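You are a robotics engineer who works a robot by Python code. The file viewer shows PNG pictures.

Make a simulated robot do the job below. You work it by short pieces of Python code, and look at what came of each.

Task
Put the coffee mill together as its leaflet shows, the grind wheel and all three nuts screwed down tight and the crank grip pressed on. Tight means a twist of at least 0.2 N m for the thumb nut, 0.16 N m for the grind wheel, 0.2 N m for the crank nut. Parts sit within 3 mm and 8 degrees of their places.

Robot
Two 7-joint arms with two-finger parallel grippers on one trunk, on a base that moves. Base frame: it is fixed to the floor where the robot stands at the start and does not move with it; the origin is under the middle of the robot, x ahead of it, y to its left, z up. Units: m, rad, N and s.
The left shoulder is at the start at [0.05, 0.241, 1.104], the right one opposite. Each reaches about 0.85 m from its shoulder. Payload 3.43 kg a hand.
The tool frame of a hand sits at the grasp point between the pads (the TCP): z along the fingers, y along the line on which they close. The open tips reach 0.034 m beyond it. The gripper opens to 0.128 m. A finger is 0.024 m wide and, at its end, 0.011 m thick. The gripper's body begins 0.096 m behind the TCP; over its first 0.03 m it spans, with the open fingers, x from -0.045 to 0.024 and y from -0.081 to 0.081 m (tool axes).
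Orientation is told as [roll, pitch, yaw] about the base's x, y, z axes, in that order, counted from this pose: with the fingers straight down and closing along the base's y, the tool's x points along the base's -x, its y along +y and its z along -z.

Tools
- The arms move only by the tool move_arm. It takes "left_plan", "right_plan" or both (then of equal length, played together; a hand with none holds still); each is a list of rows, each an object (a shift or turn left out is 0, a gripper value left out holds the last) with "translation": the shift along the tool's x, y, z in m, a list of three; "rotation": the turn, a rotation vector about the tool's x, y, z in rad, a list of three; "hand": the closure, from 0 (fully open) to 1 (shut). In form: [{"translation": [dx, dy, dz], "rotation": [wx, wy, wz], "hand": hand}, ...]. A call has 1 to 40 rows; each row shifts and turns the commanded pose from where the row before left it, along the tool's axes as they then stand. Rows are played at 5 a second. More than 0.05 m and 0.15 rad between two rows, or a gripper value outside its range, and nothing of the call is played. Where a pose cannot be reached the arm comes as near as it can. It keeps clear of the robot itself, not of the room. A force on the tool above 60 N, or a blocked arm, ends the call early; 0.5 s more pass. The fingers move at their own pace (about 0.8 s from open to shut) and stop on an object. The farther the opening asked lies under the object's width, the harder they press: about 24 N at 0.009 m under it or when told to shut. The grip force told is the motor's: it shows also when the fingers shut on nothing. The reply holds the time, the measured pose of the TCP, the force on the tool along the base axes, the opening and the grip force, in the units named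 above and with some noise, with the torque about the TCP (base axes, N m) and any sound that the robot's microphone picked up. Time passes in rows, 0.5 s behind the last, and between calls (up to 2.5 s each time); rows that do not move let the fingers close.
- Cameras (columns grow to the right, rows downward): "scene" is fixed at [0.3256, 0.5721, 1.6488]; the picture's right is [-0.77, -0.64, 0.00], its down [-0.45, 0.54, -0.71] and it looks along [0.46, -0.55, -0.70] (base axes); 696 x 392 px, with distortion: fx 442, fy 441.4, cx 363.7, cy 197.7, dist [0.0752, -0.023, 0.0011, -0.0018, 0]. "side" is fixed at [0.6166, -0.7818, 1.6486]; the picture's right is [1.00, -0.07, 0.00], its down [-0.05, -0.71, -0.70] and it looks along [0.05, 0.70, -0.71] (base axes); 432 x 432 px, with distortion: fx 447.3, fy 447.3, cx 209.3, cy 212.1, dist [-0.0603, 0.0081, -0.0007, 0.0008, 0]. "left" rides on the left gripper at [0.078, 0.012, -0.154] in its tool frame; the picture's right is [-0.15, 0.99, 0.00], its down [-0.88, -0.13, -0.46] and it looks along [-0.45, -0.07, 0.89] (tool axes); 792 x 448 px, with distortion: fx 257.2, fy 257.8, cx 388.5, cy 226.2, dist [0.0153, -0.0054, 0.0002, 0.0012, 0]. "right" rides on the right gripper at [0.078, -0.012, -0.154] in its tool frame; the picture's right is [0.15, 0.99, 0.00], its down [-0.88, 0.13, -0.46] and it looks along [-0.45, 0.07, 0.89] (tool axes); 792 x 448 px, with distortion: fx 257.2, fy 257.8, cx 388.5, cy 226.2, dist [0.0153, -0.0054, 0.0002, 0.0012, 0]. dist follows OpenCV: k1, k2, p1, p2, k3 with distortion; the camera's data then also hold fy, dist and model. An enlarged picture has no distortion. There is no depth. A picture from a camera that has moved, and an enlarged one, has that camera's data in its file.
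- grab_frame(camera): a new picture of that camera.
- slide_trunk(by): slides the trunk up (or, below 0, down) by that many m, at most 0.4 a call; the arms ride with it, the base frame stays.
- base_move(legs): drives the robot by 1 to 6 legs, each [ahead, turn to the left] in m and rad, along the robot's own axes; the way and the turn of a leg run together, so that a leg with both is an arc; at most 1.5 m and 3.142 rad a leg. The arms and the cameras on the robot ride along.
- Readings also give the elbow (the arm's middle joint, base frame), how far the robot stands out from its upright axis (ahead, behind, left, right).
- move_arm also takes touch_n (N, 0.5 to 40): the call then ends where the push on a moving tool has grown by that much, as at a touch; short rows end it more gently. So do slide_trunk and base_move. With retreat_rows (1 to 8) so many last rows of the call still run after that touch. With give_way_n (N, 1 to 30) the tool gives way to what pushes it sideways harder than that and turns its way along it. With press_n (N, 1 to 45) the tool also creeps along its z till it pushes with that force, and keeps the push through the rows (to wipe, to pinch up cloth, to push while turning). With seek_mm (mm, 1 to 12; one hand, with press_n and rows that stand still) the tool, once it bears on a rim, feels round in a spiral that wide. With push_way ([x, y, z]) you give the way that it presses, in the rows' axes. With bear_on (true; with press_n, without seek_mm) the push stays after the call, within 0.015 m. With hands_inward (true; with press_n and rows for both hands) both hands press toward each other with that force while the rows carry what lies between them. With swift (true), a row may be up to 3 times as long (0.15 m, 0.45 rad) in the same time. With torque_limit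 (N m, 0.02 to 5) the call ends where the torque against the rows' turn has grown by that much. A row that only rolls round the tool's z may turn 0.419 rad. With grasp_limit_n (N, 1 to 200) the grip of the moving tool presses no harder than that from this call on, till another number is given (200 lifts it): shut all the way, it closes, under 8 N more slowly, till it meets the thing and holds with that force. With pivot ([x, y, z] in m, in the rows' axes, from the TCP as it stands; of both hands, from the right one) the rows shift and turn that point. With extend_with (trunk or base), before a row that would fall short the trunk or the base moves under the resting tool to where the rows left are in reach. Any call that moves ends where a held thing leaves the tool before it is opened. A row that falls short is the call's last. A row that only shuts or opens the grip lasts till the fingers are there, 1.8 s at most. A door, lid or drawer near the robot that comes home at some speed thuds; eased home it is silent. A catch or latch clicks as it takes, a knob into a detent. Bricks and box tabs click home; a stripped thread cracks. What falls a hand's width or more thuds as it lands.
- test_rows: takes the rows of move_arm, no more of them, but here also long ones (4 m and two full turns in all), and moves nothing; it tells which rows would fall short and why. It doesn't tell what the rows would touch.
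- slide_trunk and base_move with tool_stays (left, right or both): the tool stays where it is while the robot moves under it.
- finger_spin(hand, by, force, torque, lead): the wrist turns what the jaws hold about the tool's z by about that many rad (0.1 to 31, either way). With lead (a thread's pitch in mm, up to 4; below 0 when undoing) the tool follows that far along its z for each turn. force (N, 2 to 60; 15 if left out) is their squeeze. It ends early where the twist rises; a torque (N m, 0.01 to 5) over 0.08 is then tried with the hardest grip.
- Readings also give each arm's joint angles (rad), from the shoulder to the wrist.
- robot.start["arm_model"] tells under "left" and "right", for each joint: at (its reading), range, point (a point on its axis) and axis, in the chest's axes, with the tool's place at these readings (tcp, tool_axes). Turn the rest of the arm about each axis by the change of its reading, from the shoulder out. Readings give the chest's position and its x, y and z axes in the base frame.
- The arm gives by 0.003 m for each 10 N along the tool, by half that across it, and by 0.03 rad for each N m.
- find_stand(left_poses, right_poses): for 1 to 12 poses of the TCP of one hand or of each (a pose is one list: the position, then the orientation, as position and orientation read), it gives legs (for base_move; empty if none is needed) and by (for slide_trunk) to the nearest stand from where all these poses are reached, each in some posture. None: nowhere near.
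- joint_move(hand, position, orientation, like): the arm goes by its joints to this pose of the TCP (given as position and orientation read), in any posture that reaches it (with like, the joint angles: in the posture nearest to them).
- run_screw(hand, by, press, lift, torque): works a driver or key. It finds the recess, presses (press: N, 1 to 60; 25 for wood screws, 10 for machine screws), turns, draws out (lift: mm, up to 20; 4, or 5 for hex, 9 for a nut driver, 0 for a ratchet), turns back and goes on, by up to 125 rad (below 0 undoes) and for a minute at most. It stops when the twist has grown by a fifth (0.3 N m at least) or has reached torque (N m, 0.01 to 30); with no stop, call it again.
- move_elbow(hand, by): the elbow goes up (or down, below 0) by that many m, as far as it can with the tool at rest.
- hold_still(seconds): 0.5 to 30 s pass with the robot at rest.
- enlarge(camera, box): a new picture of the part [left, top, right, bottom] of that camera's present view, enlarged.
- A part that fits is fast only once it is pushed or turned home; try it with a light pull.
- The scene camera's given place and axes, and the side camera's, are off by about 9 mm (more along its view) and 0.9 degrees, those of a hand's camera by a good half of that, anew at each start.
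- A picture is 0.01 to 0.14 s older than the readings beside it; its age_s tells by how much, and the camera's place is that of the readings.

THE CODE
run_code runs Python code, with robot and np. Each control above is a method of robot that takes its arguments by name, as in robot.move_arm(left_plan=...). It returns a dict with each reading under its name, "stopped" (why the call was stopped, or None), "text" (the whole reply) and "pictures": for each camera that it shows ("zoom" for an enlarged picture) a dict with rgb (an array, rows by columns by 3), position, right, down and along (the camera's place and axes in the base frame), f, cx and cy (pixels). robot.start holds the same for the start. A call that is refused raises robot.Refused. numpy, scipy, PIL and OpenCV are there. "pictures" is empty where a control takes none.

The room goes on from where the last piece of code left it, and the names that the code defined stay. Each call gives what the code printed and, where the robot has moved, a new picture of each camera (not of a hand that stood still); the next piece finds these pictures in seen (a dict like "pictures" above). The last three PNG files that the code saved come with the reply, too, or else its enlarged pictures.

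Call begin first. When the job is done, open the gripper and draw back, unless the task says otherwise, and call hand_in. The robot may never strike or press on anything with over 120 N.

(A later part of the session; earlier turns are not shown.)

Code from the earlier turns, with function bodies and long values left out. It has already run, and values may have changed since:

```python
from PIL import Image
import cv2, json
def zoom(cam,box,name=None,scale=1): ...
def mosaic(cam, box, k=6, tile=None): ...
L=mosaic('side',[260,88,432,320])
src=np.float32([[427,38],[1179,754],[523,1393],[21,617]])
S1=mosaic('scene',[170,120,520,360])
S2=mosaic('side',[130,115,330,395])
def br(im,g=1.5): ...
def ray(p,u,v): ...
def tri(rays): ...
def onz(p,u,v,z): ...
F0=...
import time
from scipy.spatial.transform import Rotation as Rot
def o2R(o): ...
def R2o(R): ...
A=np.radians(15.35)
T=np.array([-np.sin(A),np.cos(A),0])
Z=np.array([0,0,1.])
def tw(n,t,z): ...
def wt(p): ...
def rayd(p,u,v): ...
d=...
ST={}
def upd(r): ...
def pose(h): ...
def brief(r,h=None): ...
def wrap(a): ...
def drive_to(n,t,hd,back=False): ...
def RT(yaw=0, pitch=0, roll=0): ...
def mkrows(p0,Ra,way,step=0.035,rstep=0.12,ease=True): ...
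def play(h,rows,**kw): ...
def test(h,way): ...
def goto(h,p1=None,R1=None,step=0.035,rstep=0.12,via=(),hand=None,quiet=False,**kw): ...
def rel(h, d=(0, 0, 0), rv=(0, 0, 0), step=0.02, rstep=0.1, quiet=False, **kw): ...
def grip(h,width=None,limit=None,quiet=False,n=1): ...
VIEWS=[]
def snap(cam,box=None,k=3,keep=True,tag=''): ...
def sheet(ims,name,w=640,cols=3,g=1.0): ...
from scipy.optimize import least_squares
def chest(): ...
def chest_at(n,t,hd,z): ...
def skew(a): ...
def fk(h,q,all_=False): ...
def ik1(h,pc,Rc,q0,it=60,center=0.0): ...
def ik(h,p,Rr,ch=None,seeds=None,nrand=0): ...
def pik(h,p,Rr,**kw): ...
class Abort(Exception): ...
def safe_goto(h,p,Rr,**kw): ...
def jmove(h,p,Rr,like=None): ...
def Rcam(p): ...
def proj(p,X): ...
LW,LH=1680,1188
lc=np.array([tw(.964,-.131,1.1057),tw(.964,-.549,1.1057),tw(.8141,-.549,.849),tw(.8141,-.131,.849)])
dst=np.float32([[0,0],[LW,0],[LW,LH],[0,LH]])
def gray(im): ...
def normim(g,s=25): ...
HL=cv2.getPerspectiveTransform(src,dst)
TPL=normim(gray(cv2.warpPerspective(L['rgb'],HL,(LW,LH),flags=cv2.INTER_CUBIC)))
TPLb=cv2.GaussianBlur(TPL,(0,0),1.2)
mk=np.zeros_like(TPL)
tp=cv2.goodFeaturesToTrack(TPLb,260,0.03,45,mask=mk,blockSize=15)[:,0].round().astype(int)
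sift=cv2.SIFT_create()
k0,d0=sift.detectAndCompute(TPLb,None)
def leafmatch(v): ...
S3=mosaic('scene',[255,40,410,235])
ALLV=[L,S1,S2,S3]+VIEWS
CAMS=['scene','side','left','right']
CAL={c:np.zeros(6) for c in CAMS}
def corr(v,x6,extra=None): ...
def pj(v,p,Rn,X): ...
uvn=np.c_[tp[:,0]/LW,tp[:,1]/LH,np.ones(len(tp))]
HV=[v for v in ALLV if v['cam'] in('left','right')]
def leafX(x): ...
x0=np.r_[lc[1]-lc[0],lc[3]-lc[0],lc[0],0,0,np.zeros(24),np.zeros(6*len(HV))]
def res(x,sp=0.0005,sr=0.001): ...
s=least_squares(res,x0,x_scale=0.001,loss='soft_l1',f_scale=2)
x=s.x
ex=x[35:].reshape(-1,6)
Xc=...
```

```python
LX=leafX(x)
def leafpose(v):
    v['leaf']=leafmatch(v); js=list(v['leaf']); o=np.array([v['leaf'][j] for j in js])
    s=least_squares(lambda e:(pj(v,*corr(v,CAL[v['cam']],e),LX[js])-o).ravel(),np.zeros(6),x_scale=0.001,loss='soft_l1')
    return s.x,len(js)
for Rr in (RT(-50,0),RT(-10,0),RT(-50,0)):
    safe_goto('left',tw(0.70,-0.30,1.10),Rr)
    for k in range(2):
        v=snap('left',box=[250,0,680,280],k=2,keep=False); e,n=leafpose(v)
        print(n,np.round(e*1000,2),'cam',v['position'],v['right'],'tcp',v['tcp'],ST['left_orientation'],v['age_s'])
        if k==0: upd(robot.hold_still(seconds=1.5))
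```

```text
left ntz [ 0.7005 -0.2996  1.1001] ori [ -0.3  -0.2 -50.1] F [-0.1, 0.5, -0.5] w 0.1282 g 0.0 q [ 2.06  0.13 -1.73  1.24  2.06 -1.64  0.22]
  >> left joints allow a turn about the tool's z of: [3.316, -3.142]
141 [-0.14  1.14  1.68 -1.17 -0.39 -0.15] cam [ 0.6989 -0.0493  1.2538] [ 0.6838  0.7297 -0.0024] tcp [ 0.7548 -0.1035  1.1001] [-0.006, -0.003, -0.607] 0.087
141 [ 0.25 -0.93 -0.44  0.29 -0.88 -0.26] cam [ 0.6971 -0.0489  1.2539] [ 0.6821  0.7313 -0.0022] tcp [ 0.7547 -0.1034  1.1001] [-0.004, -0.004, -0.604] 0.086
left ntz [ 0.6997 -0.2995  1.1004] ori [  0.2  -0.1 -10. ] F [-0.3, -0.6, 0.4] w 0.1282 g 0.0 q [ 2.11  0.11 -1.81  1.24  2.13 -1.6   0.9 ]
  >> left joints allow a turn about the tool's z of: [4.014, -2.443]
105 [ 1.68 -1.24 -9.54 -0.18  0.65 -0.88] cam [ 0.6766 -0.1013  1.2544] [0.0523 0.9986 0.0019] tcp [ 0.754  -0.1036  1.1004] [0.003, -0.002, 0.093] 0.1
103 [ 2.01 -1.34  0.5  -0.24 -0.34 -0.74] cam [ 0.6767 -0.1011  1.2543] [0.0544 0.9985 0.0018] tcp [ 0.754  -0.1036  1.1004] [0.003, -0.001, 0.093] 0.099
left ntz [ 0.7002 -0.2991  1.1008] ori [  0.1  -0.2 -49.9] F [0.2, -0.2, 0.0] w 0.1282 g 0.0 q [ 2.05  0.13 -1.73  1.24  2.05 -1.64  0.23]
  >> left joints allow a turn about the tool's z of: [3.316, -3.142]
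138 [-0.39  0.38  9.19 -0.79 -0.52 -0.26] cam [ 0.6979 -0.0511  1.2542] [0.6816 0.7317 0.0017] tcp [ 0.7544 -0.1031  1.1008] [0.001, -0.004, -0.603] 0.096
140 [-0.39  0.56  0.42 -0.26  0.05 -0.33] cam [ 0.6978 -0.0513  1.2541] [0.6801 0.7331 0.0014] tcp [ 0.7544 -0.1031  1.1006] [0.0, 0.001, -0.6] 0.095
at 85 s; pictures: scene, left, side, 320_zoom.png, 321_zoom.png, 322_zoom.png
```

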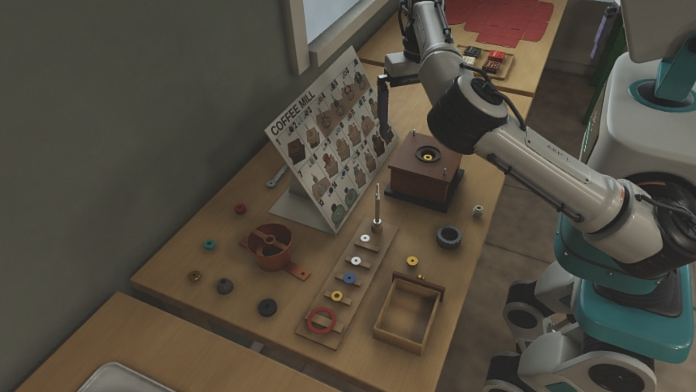

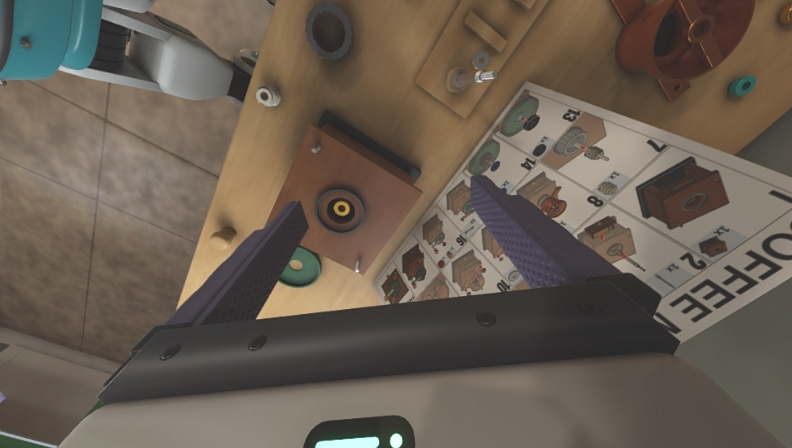

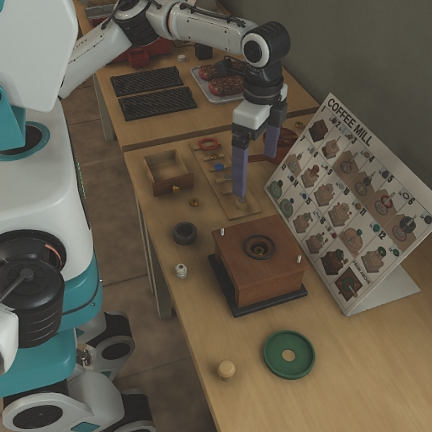

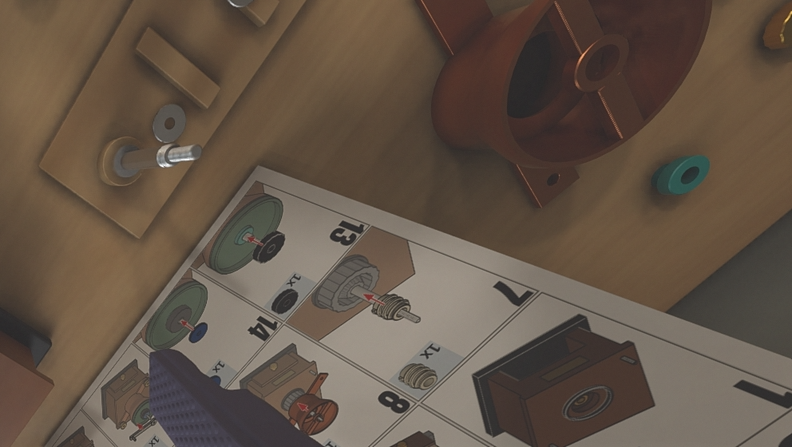

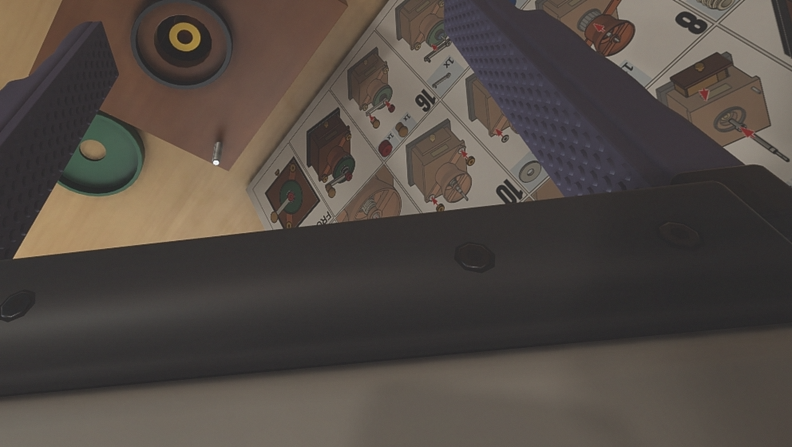

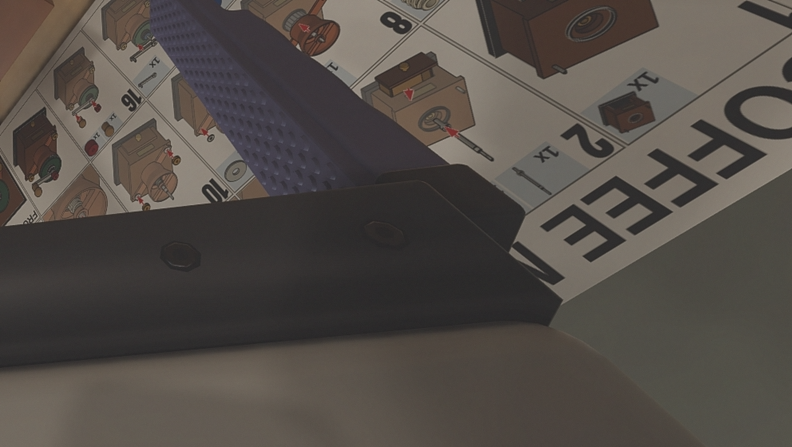

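```python
def settle(s=1.0): return upd(robot.hold_still(seconds=s))
NEW=[]
for i,(p,Rr) in enumerate([(tw(0.68,-0.36,1.06),RT(-50,0)),(tw(0.70,-0.35,1.08),RT(-110,0)),(tw(0.69,-0.30,1.10),RT(-150,10)),(tw(0.72,-0.10,1.10),RT(-180,0)),(tw(0.74,-0.12,1.09),RT(-90,0)),(tw(0.72,-0.22,1.09),RT(-30,-20,-10)),(tw(0.74,-0.05,1.06),RT(20,0)),(tw(0.74,-0.18,1.10),RT(90,0)),(tw(0.70,-0.36,1.08),RT(70,0)),(tw(0.70,-0.37,1.04),RT(10,0))]):
    try: safe_goto('left',p,Rr,quiet=True)
    except Abort as e: print(i,e); continue
    settle(1.2)
    mm=snap('left',box=[100,0,680,280],k=2.5,tag='m%d'%i); NEW.append(mm); mm['settled']=True
    e,n=leafpose(mm); print(i,n,np.round(e*1000,2))
sheet([v['rgb'] for v in NEW],'a.png',w=480,cols=4)
```

```text
0 118 [ 0.89 -1.64  0.95 -0.23 -0.28 -0.03]
1 120 [-0.35 -0.47 -1.34 -0.56  1.09 -0.17]
2 122 [ 0.27 -0.84 -1.6  -0.71 -0.18 -0.38]
!! off by [-0.0013  0.002  -0.0025]
3 34 [-1.32  1.61  1.1  -0.49 -0.41  0.37]
!! off by [ 0.0018 -0.0029  0.0011]
4 76 [ 0.95  0.51 -0.03  0.24 -1.28 -1.33]
5 161 [-1.84  1.   -1.02 -1.38 -0.22 -0.18]
6 68 [-1.1   0.2   2.22 -0.52  0.39 -0.41]
7 110 [-0.93 -0.03 -0.4   0.04  0.77 -0.41]
8 128 [ 1.19  0.2   0.43 -0.04 -0.55 -0.05]
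9 67 [ 0.8   0.17  0.2  -0.96 -0.34 -1.6 ]
at 124 s; pictures: scene, left, side, a.png
```

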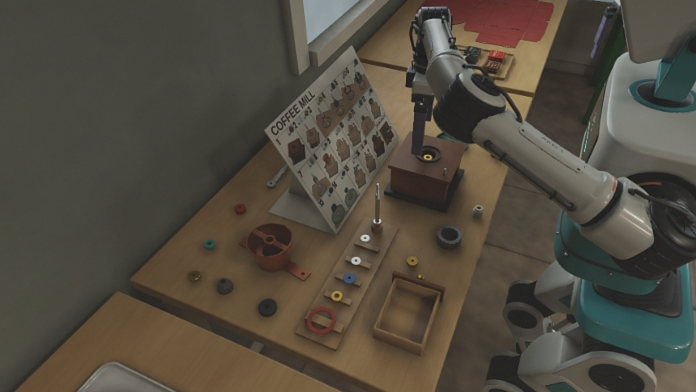

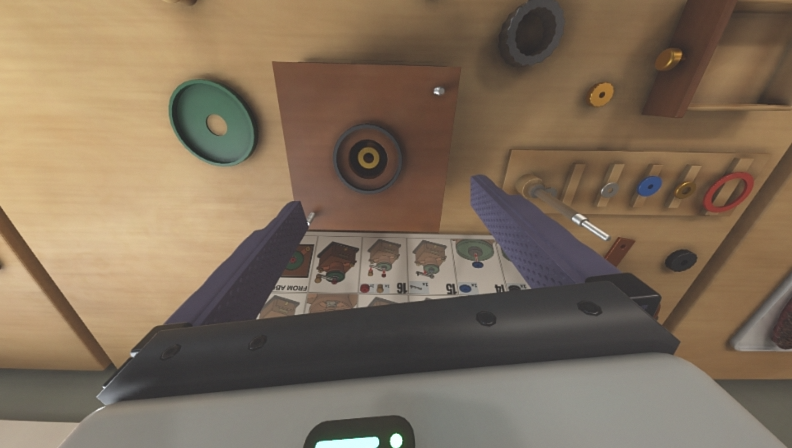

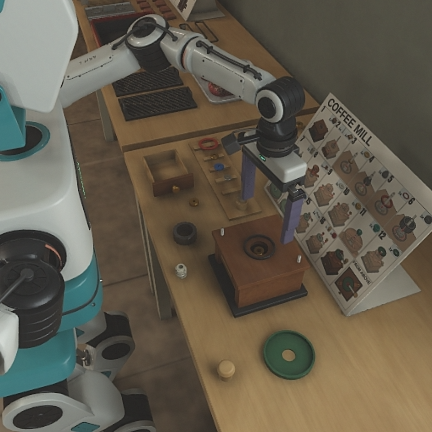

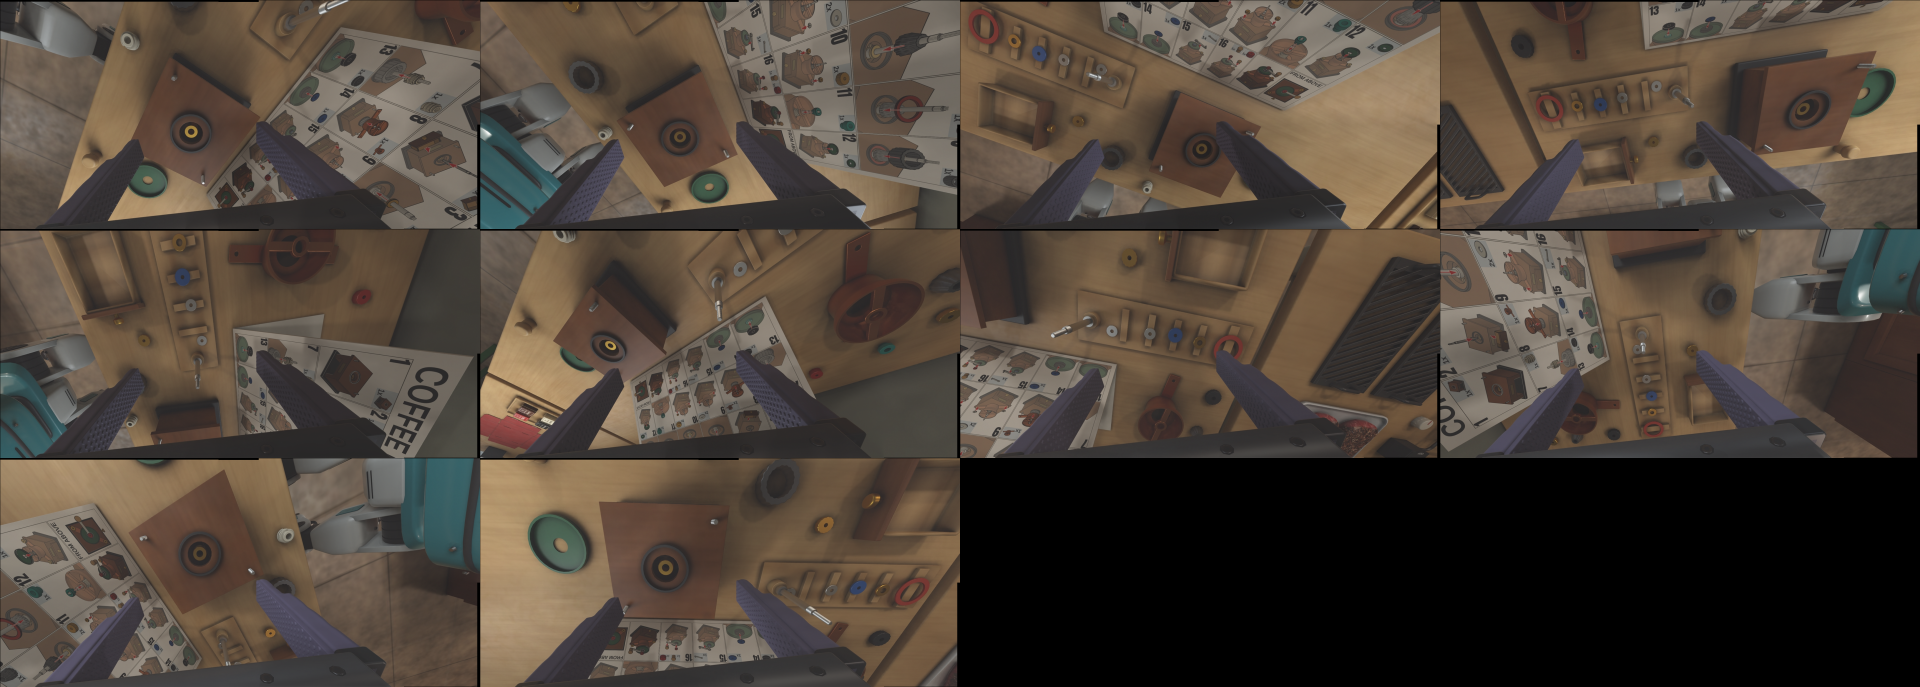

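```python
from scipy.ndimage import map_coordinates
from scipy.sparse import lil_matrix
ALLV=[L,S1,S2,S3]+VIEWS
for v in ALLV:
    v['ex']=leafpose(v)[0] if v['cam'] in('left','right') else np.zeros(6)
def vp(v):
    return corr(v,CAL[v['cam']],v.get('ex'))
def P(v,X): return pj(v,*vp(v),X)
def RAY(v,u,w):
    p,Rn=vp(v); d=Rn@np.array([(u-v['cx'])/v['f'],(w-v['cy'])/v['f'],1.]); return p,d/np.linalg.norm(d)
def ONZ(v,u,w,z):
    o,d=RAY(v,u,w); return o+d*(z-o[2])/d[2]
def circ(c,r,th,nrm=Z):
    e1=np.cross(T,nrm);e1/=np.linalg.norm(e1);e2=np.cross(nrm,e1)
    return c+r*(np.cos(th)[:,None]*e1+np.sin(th)[:,None]*e2)
def smooth(v):
    if 'sm' not in v: v['sm']=cv2.GaussianBlur(v['rgb'].astype(np.float32),(0,0),0.8)
    return v['sm']
def edges(v,c,r,win=0.001,n=60,part='all',nrm=Z,thr=3.0):
    th=np.linspace(0,2*np.pi,n,endpoint=False); X=circ(c,r,th,nrm); p,Rn=vp(v)
    if (c-p)@Rn[:,2]<0.05: return np.zeros((0,2))
    if part!='all':
        toc=p-c; toc-=nrm*(toc@nrm); toc/=np.linalg.norm(toc); k=((X-c)@toc)/r
        keep=k<0.15 if part=='far' else k>-0.15
        th=th[keep];X=X[keep]
    a=pj(v,p,Rn,X); tg=pj(v,p,Rn,circ(c,r,th+0.01,nrm))-a; nn=np.c_[tg[:,1],-tg[:,0]]; nn/=np.linalg.norm(nn,axis=1)[:,None]
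    w=max(1.5,win*v['f']/((c-p)@Rn[:,2])); s=np.arange(-w-1,w+1.01,0.5)
    pts=a[:,None]+nn[:,None]*s[None,:,None]; im=smooth(v)
    ok=(pts[...,0].min(1)>3)&(pts[...,1].min(1)>3)&(pts[...,0].max(1)<im.shape[1]-4)&(pts[...,1].max(1)<im.shape[0]-4)
    val=np.stack([map_coordinates(im[...,k],[pts[...,1],pts[...,0]],order=1) for k in range(3)],-1)
    g=np.linalg.norm(val[:,2:]-val[:,:-2],axis=-1); out=[]
    for i in np.where(ok)[0]:
        j=g[i].argmax()
        if j==0 or j==g.shape[1]-1 or g[i,j]<thr: continue
        dd=0.5*(g[i,j-1]-g[i,j+1])/(g[i,j-1]-2*g[i,j]+g[i,j+1])
        out.append(a[i]+nn[i]*(s[j+1]+0.5*dd))
    return np.array(out).reshape(-1,2)
def cres(v,pv,pts,c,r,nrm=Z):
    # distance in px of edge points from the circle's image
    p,Rn=pv; d=np.c_[(pts[:,0]-v['cx'])/v['f'],(pts[:,1]-v['cy'])/v['f'],np.ones(len(pts))]@Rn.T
    X=p+d*(((c-p)@nrm)/(d@nrm))[:,None]; u=X-c; u/=np.linalg.norm(u,axis=1)[:,None]
    a=pj(v,p,Rn,c+r*u); tg=pj(v,p,Rn,c+r*u+1e-4*np.cross(nrm,u))-a; nn=np.c_[tg[:,1],-tg[:,0]]; nn/=np.linalg.norm(nn,axis=1)[:,None]
    return ((pts-a)*nn).sum(1)
def crop(v,c,half=0.03,size=300,draw=(),g=1.4,pts=None,lines=()):
    p,Rn=vp(v); dz=(c-p)@Rn[:,2]
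    if dz<0.03: return np.zeros((size,size,3),np.uint8)
    a=pj(v,p,Rn,c)[0]; s=size/(2*half*v['f']/dz)
    M=np.array([[s,0,size/2-s*a[0]],[0,s,size/2-s*a[1]]]); im=br(cv2.warpAffine(v['rgb'],M,(size,size),flags=cv2.INTER_CUBIC),g).copy()
    for d in draw:
        X=circ(d[0],d[1],np.linspace(0,2*np.pi,48,endpoint=False),d[2] if len(d)>2 else Z)
        for q in (pj(v,p,Rn,X)-a)*s+size/2: cv2.circle(im,(int(q[0]*16),int(q[1]*16)),10,(0,255,255),-1,cv2.LINE_AA,4)
    for l in lines:
        for q in (pj(v,p,Rn,np.linspace(l[0],l[1],25))-a)*s+size/2: cv2.circle(im,(int(q[0]*16),int(q[1]*16)),10,(255,0,255),-1,cv2.LINE_AA,4)
    cv2.putText(im,v.get('tag',''),(3,12),0,0.45,(255,255,255),1)
    return im
PT={}
for k,(a,b) in F0.items():
    xx,e=tri([RAY(S1,*a),RAY(S2,*b)]);PT[k]=xx;print(k,wt(xx),np.round(e[0],4))
V={v['tag']:v for v in ALLV}
sheet([crop(V[t],PT['bear'],0.04,450) for t in ['S1','S2','m0','m9']]+[crop(V[t],PT['blue'],0.07,450) for t in ['S1','S2','m4','m6']],'a.png',w=450,cols=4)
```

```text
studA [ 0.6227 -0.3272  0.9605] 0.0
studB [ 0.7425 -0.4472  0.9607] 0.0002
bear [ 0.6827 -0.3873  0.9316] 0.0
shafttip [ 0.7322 -0.1776  0.9971] 0.0004
spring [ 0.5266 -0.3267  0.8691] 0.0001
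nut1 [ 0.6227 -0.121   0.8527] 0.0002
w2 [ 0.736  -0.0664  0.8577] 0.0001
blue [ 0.729  -0.0176  0.8596] 0.0001
brass [0.7332 0.0325 0.8597] 0.0001
wheel [0.8551 0.1069 0.8513] 0.0002
nut2 [1.0417 0.1051 0.8526] 0.0
hub [ 0.9151 -0.009   0.9083] 0.0006
strap [0.8319 0.0043 0.8445] 0.0001
burr [ 0.5679 -0.2207  0.863 ] 0.0004
red [0.7358 0.0936 0.8584] 0.0003
topFL [ 0.6054 -0.3093  0.9379] 0.0002
topBL [ 0.7606 -0.3096  0.9385] 0.0005
topBR [ 0.7596 -0.4653  0.9388] 0.0002
topFR [ 0.6053 -0.466   0.9384] 0.0
grip [ 0.5387 -0.5802  0.8775] 0.0007
boardFR [ 0.6885 -0.2073  0.8447] 0.0002
boardBL [0.7752 0.1325 0.8455] 0.0012
boardFL [0.6857 0.1315 0.8455] 0.0004
leafBL [ 0.8177 -0.1264  0.844 ] 0.0003
leafBR [ 0.8175 -0.5471  0.8438] 0.0005
cone [0.967  0.1004 0.8647] 0.0004
drFL [ 0.5322 -0.0566  0.8885] 0.0006
drFR [ 0.6424 -0.0535  0.887 ] 0.0004
at 124 s; pictures: a.png
```

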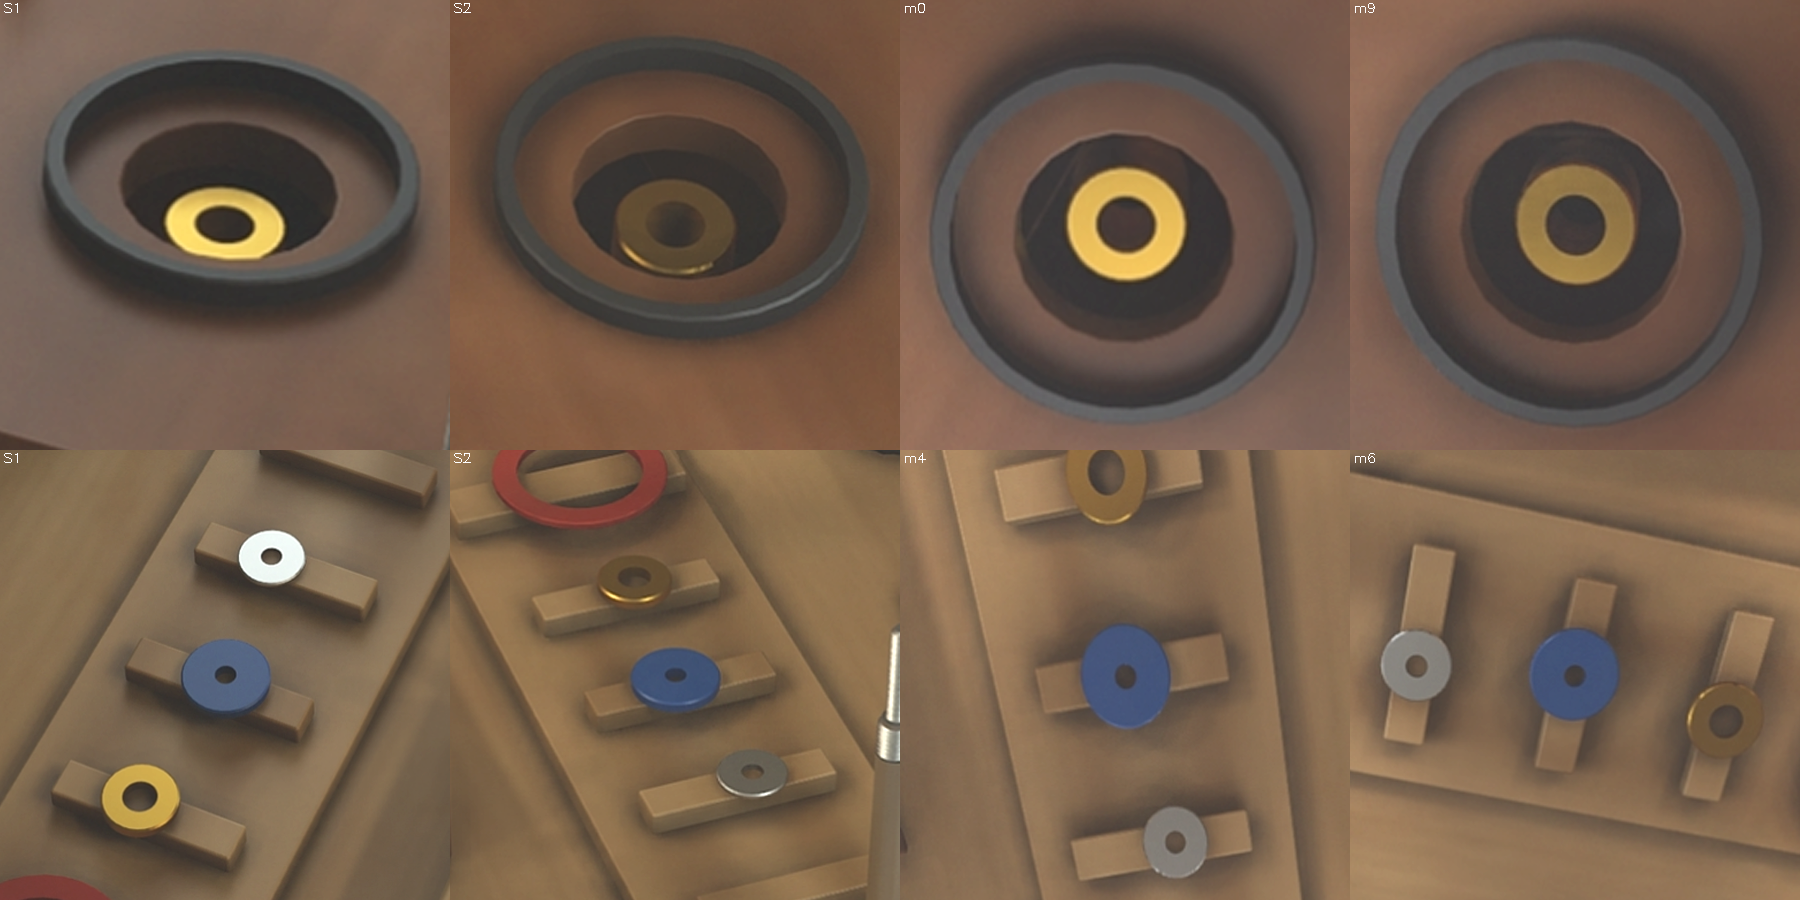

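```python
def fitc(views,c,radii,wins=(0.0015,0.0008,0.0005),fixz=False,fixr=False,verbose=True,minfrac=0.6,nrm=Z,tol=0.00035):
    # radii: list of (r,part[,dz]); concentric circles
    c=np.array(c,float); rr=np.array([r[0] for r in radii]); dz=[r[2] if len(r)>2 else 0 for r in radii]; use=list(views)
    for w in wins:
        E=[]
        for v in use:
            for k,rd in enumerate(radii):
                e=edges(v,c+nrm*dz[k],rr[k],w,part=rd[1],nrm=nrm)
                if len(e)>8: E.append((v,vp(v),k,e,np.linalg.norm(c-vp(v)[0])/v['f']))
        c0=c.copy();r0=rr.copy()
        def f(x):
            o=[cres(v,pv,e,x[:3]+nrm*dz[k],x[3+k],nrm)*s*1e4 for v,pv,k,e,s in E]
            return np.concatenate(o+[[(x[2]-c0[2])*(1e7 if fixz else 1e2)],(x[3:]-r0)*(1e7 if fixr else 1e2)])
        s_=least_squares(f,np.r_[c,rr],loss='cauchy',f_scale=1.5,x_scale=1e-3); c=s_.x[:3];rr=s_.x[3:]
    good=[];info=[]
    for v,pv,k,e,s in E:
        r_=cres(v,pv,e,c+nrm*dz[k],rr[k],nrm)*s; inl=np.abs(r_)<tol; fr=inl.sum()/(60 if radii[k][1]=='all' else 33)
        if fr>minfrac: good.append((v,k,e[inl]))
        info.append(fr)
    if verbose: print(wt(c),'r',rr*1000,'good',len(good),'/',len(E),np.round(info,2) if len(E)<7 else '')
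    return c,rr,good
CIR={'bear':(PT['bear'],[(0.0052,'all'),(0.0105,'far')]),
 'w2':(PT['w2'],[(0.0033,'all'),(0.011,'far')]),'blue':(PT['blue'],[(0.0034,'all'),(0.014,'far')]),'brass':(PT['brass'],[(0.0054,'all'),(0.012,'far')]),
 'red':(PT['red'],[(0.021,'near'),(0.029,'far')]),'nut1':(PT['nut1'],[(0.003,'all')]),'w1':(ONZ(S1,1160,708,0.8480),[(0.0033,'all'),(0.011,'far')]),
 'lid':(ONZ(S2,968,1455,0.8425),[(0.0125,'all')]),'strap':(PT['strap'],[(0.004,'all')]),'spring':(PT['spring'],[(0.0055,'all')])}
FIT={}
for k,(c,rd) in CIR.items():
    print(k,end=' '); FIT[k]=fitc(ALLV[1:],c,rd)
sheet([crop(V[t],FIT[k][0],0.035 if k in('red',) else 0.02,300,draw=[(FIT[k][0],r) for r in FIT[k][1]]) for t in ['S2','m4','m9'] for k in ['bear','w2','blue','brass','red','w1']],'a.png',w=300,cols=6)
```

```text
bear [ 0.6828 -0.3872  0.9318] r [ 5.2851 10.4622] good 51 / 53 
w2 [ 0.7362 -0.0665  0.8579] r [ 3.4213 10.5342] good 39 / 43 
blue [ 0.729  -0.0178  0.86  ] r [ 3.2644 13.6609] good 34 / 40 
brass [0.7334 0.0327 0.86  ] r [ 5.2971 11.3856] good 29 / 39 
red [0.7359 0.0938 0.8589] r [20.8767 28.4983] good 26 / 36 
nut1 [ 0.6227 -0.1212  0.8528] r [3.2108] good 23 / 25 
w1 [ 0.7474 -0.1409  0.8499] r [ 3.4187 10.4956] good 39 / 53 
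lid [ 0.6677 -0.584   0.8427] r [12.755] good 13 / 22 
strap [0.8318 0.0042 0.8448] r [3.7172] good 17 / 20 
spring [ 0.5268 -0.327   0.8688] r [5.2785] good 19 / 21
at 124 s; pictures: a.png
```

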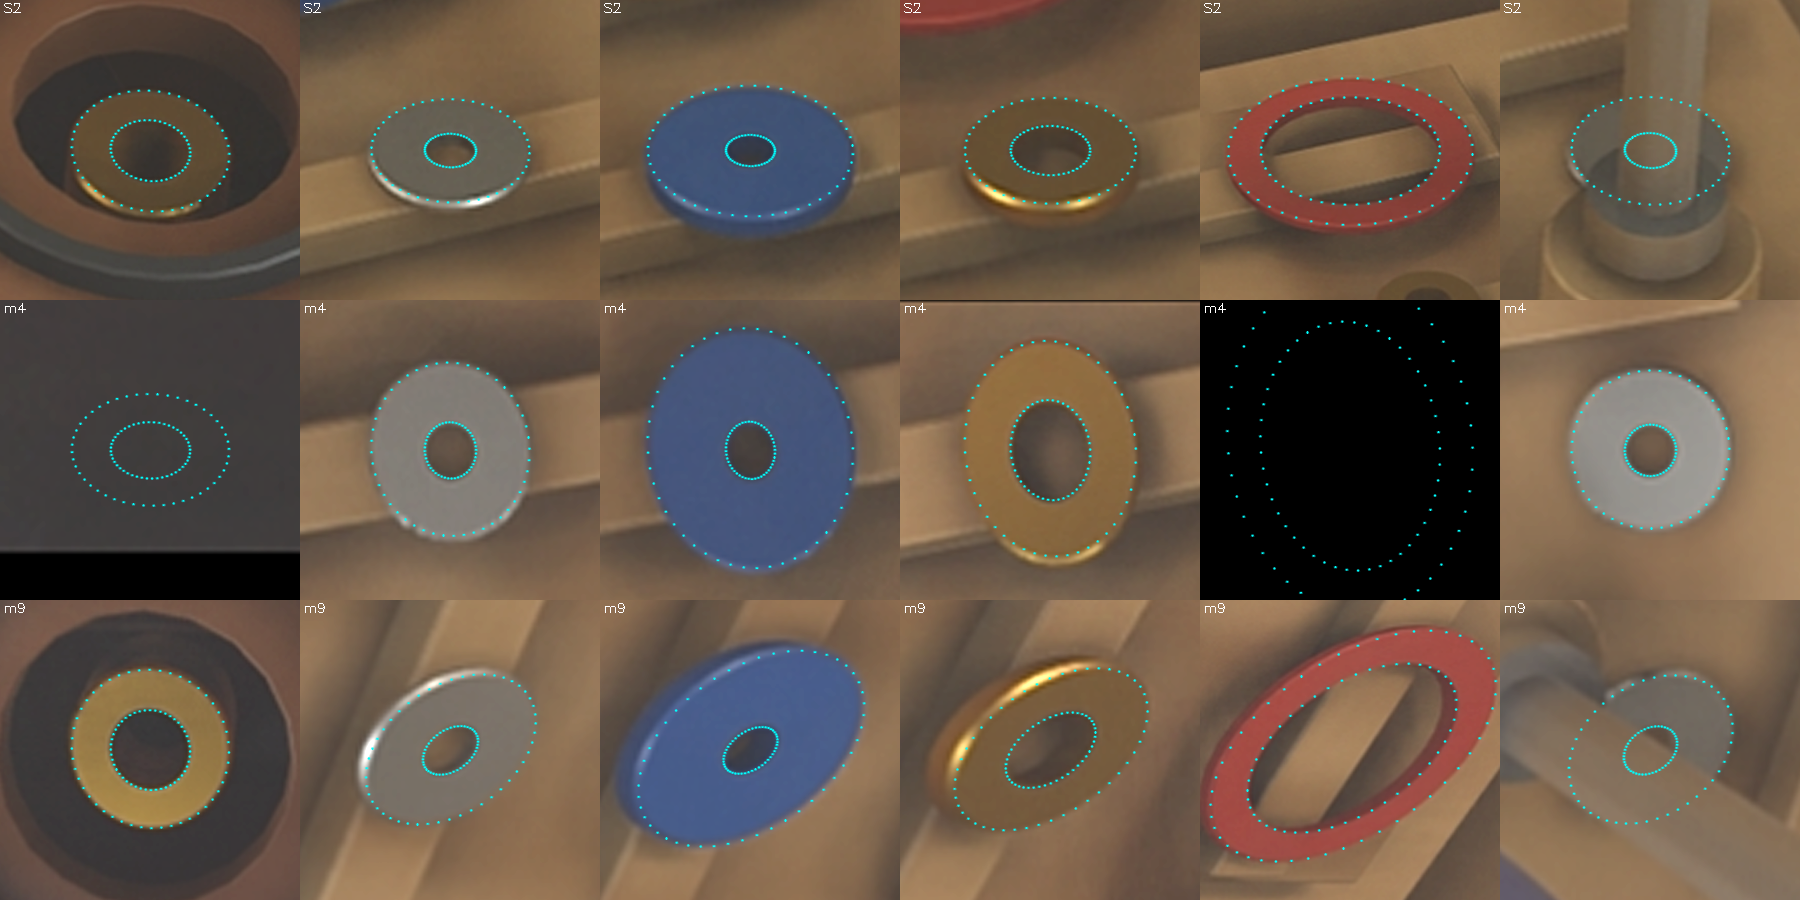

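```python
HV=[v for v in ALLV if v['cam'] in('left','right')]
hi={v['tag']:i for i,v in enumerate(HV)}
keys=list(FIT); off={};o=35+6*len(HV);xi=[x[:35],np.concatenate([v['ex'] for v in HV])]
for k in keys: off[k]=o;o+=3+len(FIT[k][1]);xi+=[FIT[k][0],FIT[k][1]]
xi=np.concatenate(xi)
sig=np.array([[.001,.001,.001,.0005,.0005,.0005] if v.get('settled') else [.0015,.0015,.005,.0007,.0007,.0007] for v in HV])
def res2(x):
    X=leafX(x);out=[];cal={c:x[11+6*i:17+6*i] for i,c in enumerate(CAMS)};ex=x[35:35+6*len(HV)].reshape(-1,6);PV={}
    for v in ALLV:
        PV[v['tag']]=pv=corr(v,cal[v['cam']],ex[hi[v['tag']]] if v['tag'] in hi else None)
        js=list(v['leaf']); o=np.array([v['leaf'][j] for j in js])
        out.append(((pj(v,*pv,X[js])-o)/0.5).ravel())
    for k in keys:
        for v,j,e in FIT[k][2]: out.append(cres(v,PV[v['tag']],e[::2],x[off[k]:off[k]+3],x[off[k]+3+j])/1.0)
    out.append((ex/sig).ravel()); out.append((x[11:35].reshape(4,6)/[.015,.015,.015,.008,.008,.008]).ravel())
    return np.concatenate(out)
t0=time.time(); s=least_squares(res2,xi,x_scale=0.001,max_nfev=8); print(time.time()-t0)
x=s.x; LX=leafX(x)
for i,c in enumerate(CAMS): CAL[c]=x[11+6*i:17+6*i].copy(); print(c,np.degrees(CAL[c][:3]),CAL[c][3:]*1000)
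for v,e in zip(HV,x[35:35+6*len(HV)].reshape(-1,6)): v['ex']=e.copy()
for k in keys:
    PT[k]=x[off[k]:off[k]+3].copy(); print(k,wt(PT[k]),x[off[k]+3:off[k]+3+len(FIT[k][1])]*1000)
HE={}
for c in('left','right'):
    ps=[];Rs=[];pn=[];Rn_=[]
    for v in HV:
        if v['cam']!=c: continue
        p,Rn=vp(v); ps.append(v['Rt'].T@(p-v['tcp'])); Rs.append(v['Rt'].T@Rn)
        pn.append(v['Rt'].T@(v['position']-v['tcp'])); Rn_.append(v['Rt'].T@Rcam(v))
    ps=np.array(ps);Rm=Rot.from_matrix(np.array(Rs)).mean()
    print(c,'true cam in tool',ps.mean(0)*1000,ps.std(0)*1000,'rot sd',(Rot.from_matrix(np.array(Rs))*Rm.inv()).as_rotvec().std(0)*1000)
    print('   nominal',np.mean(pn,0)*1000,np.std(pn,0)*1000,Rot.from_matrix(np.array(Rn_)).mean().as_matrix())
    HE[c]=(ps.mean(0),Rm.as_matrix())
print(np.array([v['ex'] for v in NEW]).std(0)*1000)
```

```text
60.86909866333008
scene [ 0.2342 -0.205   0.6101] [-1.9518  8.5749 -5.9308]
side [ 0.1004 -0.2646  0.025 ] [ 4.2967  0.9676 -6.8168]
left [-0.627   0.1779  0.0119] [1.7974 0.2952 2.5622]
right [ 0.1792  0.6898 -0.0334] [-2.7075  3.772   7.3393]
bear [ 0.6831 -0.3872  0.9328] [ 5.2912 10.4794]
w2 [ 0.7365 -0.0664  0.8589] [ 3.4171 10.5237]
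blue [ 0.7294 -0.0177  0.861 ] [ 3.2754 13.6578]
brass [0.7337 0.0328 0.861 ] [ 5.3067 11.3412]
red [0.7363 0.0939 0.86  ] [20.908  28.5114]
nut1 [ 0.623  -0.1212  0.8539] [3.2134]
w1 [ 0.7477 -0.1408  0.8509] [ 3.4183 10.4889]
lid [ 0.668  -0.5841  0.8436] [12.7544]
strap [0.8322 0.0043 0.8458] [3.7539]
spring [ 0.5271 -0.327   0.8699] [5.2869]
left true cam in tool [  75.5836   12.8822 -152.2511] [0.8228 0.8254 0.695 ] rot sd [1.0347 1.0093 2.7724]
   nominal [  77.2884   11.2877 -154.3359] [1.1225 0.8517 0.8997] [[-0.147  -0.8806 -0.4505]
 [ 0.9891 -0.131  -0.0667]
 [-0.0003 -0.4554  0.8903]]
right true cam in tool [  71.358   -13.716  -148.6376] [0.4473 0.6171 0.3245] rot sd [0.6346 0.9794 3.1251]
   nominal [  78.3965  -12.0223 -153.4555] [0.4947 0.7871 0.6411] [[ 0.147  -0.8803 -0.451 ]
 [ 0.9891  0.1308  0.0672]
 [-0.0002 -0.456   0.89  ]]
[0.8825 0.6187 1.1476 0.4121 0.5425 0.5187]
at 124 s; pictures: none, as the robot has not moved
```

```python
def elev(v,c,z0,z1,hw=0.02,ppm=5000,g=1.5,grid=0.01,dirn=None,marks=()):
    # picture projected on the upright plane through c that faces the camera
    p,Rn=vp(v); d=c-p; d[2]=0; d/=np.linalg.norm(d); e=np.cross(d,Z) if dirn is None else dirn
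    us=np.arange(-hw,hw,1/ppm); zs=np.arange(z1,z0,-1/ppm)
    X=np.array([c[0],c[1],0])+us[None,:,None]*e+zs[:,None,None]*Z
    uv=pj(v,p,Rn,X.reshape(-1,3)).reshape(len(zs),len(us),2).astype(np.float32)
    im=br(cv2.remap(v['rgb'],uv[...,0],uv[...,1],cv2.INTER_CUBIC),g).copy()
    for zz in np.arange(np.ceil(z0/grid)*grid,z1,grid):
        y=int(round((z1-zz)*ppm)); cv2.line(im,(0,y),(14,y),(0,255,255),1); cv2.line(im,(len(us)-14,y),(len(us),y),(0,255,255),1); cv2.putText(im,'%d'%round(zz*1000),(2,y-2),0,0.38,(0,255,255),1)
        cv2.circle(im,(int(round(hw*ppm)),y),1,(255,0,255),-1)
    for u in np.arange(-hw+hw%0.005,hw,0.005): cv2.line(im,(int(round((u+hw)*ppm)),0),(int(round((u+hw)*ppm)),8),(0,255,255),1)
    cv2.putText(im,v.get('tag',''),(40,24),0,0.45,(255,255,255),1)
    return im
def hcat(ims,name):
    hh=max(i.shape[0] for i in ims); Image.fromarray(np.hstack([np.pad(i,((0,hh-i.shape[0]),(0,4),(0,0))) for i in ims])).save(name)
c=PT['shafttip']
hcat([elev(V[t],c,0.84,1.01,hw=0.022,ppm=6000) for t in ['S1','S2','m9','m6','m4','m3']],'a.png')
hcat([elev(V[t],PT[k],0.83,0.89,hw=0.03,ppm=6000) for t,k in [('S1','spring'),('S2','spring'),('S1','burr'),('S1','cone'),('S1','grip')]],'b.png')
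```

```text
at 124 s; pictures: a.png, b.png
```

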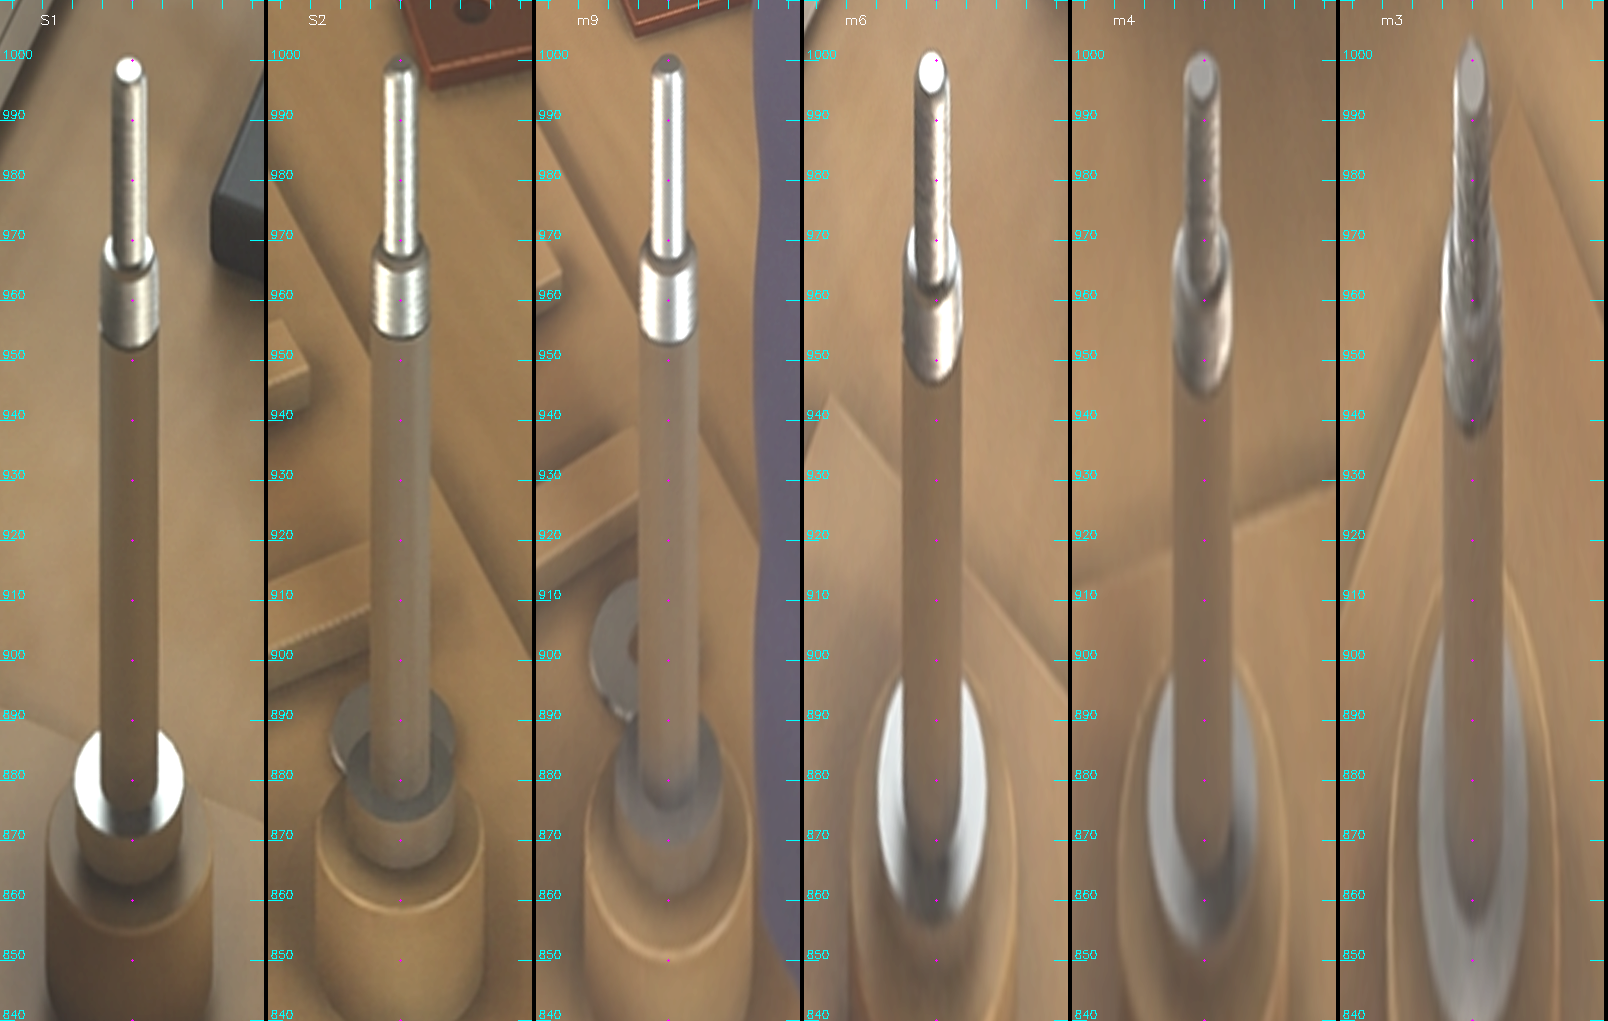

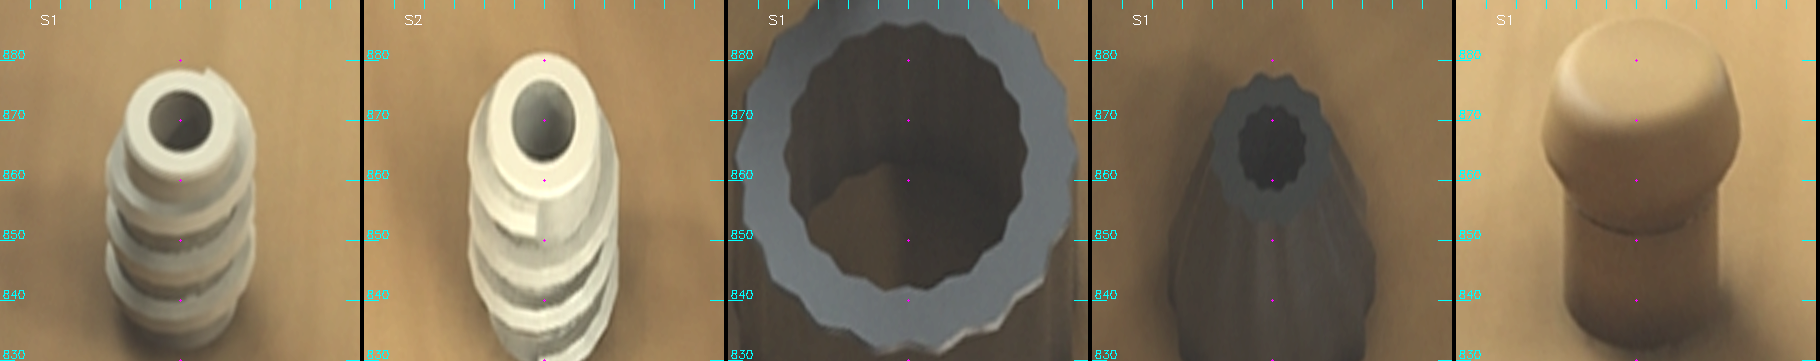

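```python
SZ={'scene':(696,392),'side':(432,432),'left':(792,448),'right':(792,448)}
NAT={c:robot.start['pictures'][c] for c in SZ}
def campose_now(cam):
    if cam in('scene','side'): return corr(NAT[cam],CAL[cam])
    p,Rt=pose(cam); return p+Rt@HE[cam][0],Rt@HE[cam][1]
def tile(cam,X,k=6,ex=None,tag=None):
    p,Rn=campose_now(cam); c=(X-p)@Rn; n=NAT[cam]; xy=c[:2]/c[2]; r2=xy@xy; xy=xy*(1+n['dist'][0]*r2+n['dist'][1]*r2*r2)
    W,H=SZ[cam]; w,h=W/k,H/k
    x0=int(np.clip(n['cx']+n['f']*xy[0]-w/2,0,W-w)); y0=int(np.clip(n['cy']+n['f']*xy[1]-h/2,0,H-h))
    z=dict(zoom(cam,[x0,y0,x0+int(w),y0+int(h)])); z['cam']=cam; z['tag']=tag or cam
    if ex is not None: z['ex']=ex
    return z
def locate(h,box=(60,30,700,200),k=2):
    v=snap(h,box=list(box),k=k,keep=False,tag=h)
    v['leaf']=leafmatch(v); js=list(v['leaf'])
    if len(js)<15: print('leaflet not seen',len(js)); v['ex']=np.zeros(6); return v
    o=np.array([v['leaf'][j] for j in js])
    s=least_squares(lambda e:np.r_[((pj(v,*corr(v,CAL[h],e),LX[js])-o)/0.3).ravel(),e/[.002,.002,.002,.001,.001,.001]],np.zeros(6),x_scale=0.001,loss='soft_l1')
    v['ex']=s.x; v['n']=len(js); return v
def toolpose(v):
    p,Rn=vp(v); Rt=Rn@HE[v['cam']][1].T; return p-Rt@HE[v['cam']][0],Rt
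def toolori(Rt):
    o=np.degrees(R2o(Rt));o[2]-=np.degrees(A);return np.round(o,2)
safe_goto('left',tw(0.70,-0.28,1.05),RT(0)); grip('left',0.022,n=4); settle()
v=locate('left'); tp_,Rt_=toolpose(v); print(v['n'],v['ex']*1000,wt(tp_),toolori(Rt_),wt(pose('left')[0]))
w=ST['left_width']
def fingerlines(tp_,Rt_,w):
    ls=[]
    for sy in(-1,1):
        for y in (w/2,w/2+0.011):
            ls.append((tp_+Rt_@[-0.012,sy*y,0.034],tp_+Rt_@[0.012,sy*y,0.034]))
            for sx in(-1,1): ls.append((tp_+Rt_@[sx*0.012,sy*y,0.034],tp_+Rt_@[sx*0.012,sy*y,0.014]))
    return ls
c=tp_+Rt_@[0,0,0.02]
a=tile('left',c,5,v['ex']);b=tile('side',c,6);d=tile('scene',c,6)
ls=fingerlines(tp_,Rt_,w)
sheet([crop(u,c,0.04,600,lines=ls,g=1.8) for u in(a,b,d)]+[crop(u,c,0.04,600,g=1.8) for u in(a,b,d)],'a.png',w=600)
```

```text
left ntz [ 0.7026 -0.2801  1.0493] ori [-0.1 -0.5  0.2] F [0.3, -0.2, -0.6] w 0.1282 g 0.1 q [ 1.99  0.21 -1.78  1.38  1.99 -1.54  1.13]
  >> left joints allow a turn about the tool's z of: [4.189, -2.269]
left ntz [ 0.7025 -0.2801  1.0491] ori [ 0.  -0.2  0.2] F [0.09, -0.09, 0.08] w 0.0223 g 0.1 q [ 1.99  0.21 -1.78  1.38  1.99 -1.54  1.13]
  >> left joints allow a turn about the tool's z of: [4.189, -2.269]
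leaflet not seen 9
Traceback (most recent call last):
  File "code27", line 26, in <module>
    v=locate('left'); tp_,Rt_=toolpose(v); print(v['n'],v['ex']*1000,wt(tp_),toolori(Rt_),wt(pose('left')[0]))
                                                 ~^^^^^
KeyError: 'n'
at 129 s; pictures: scene, left, side, 430_zoom.png, 431_zoom.png
```

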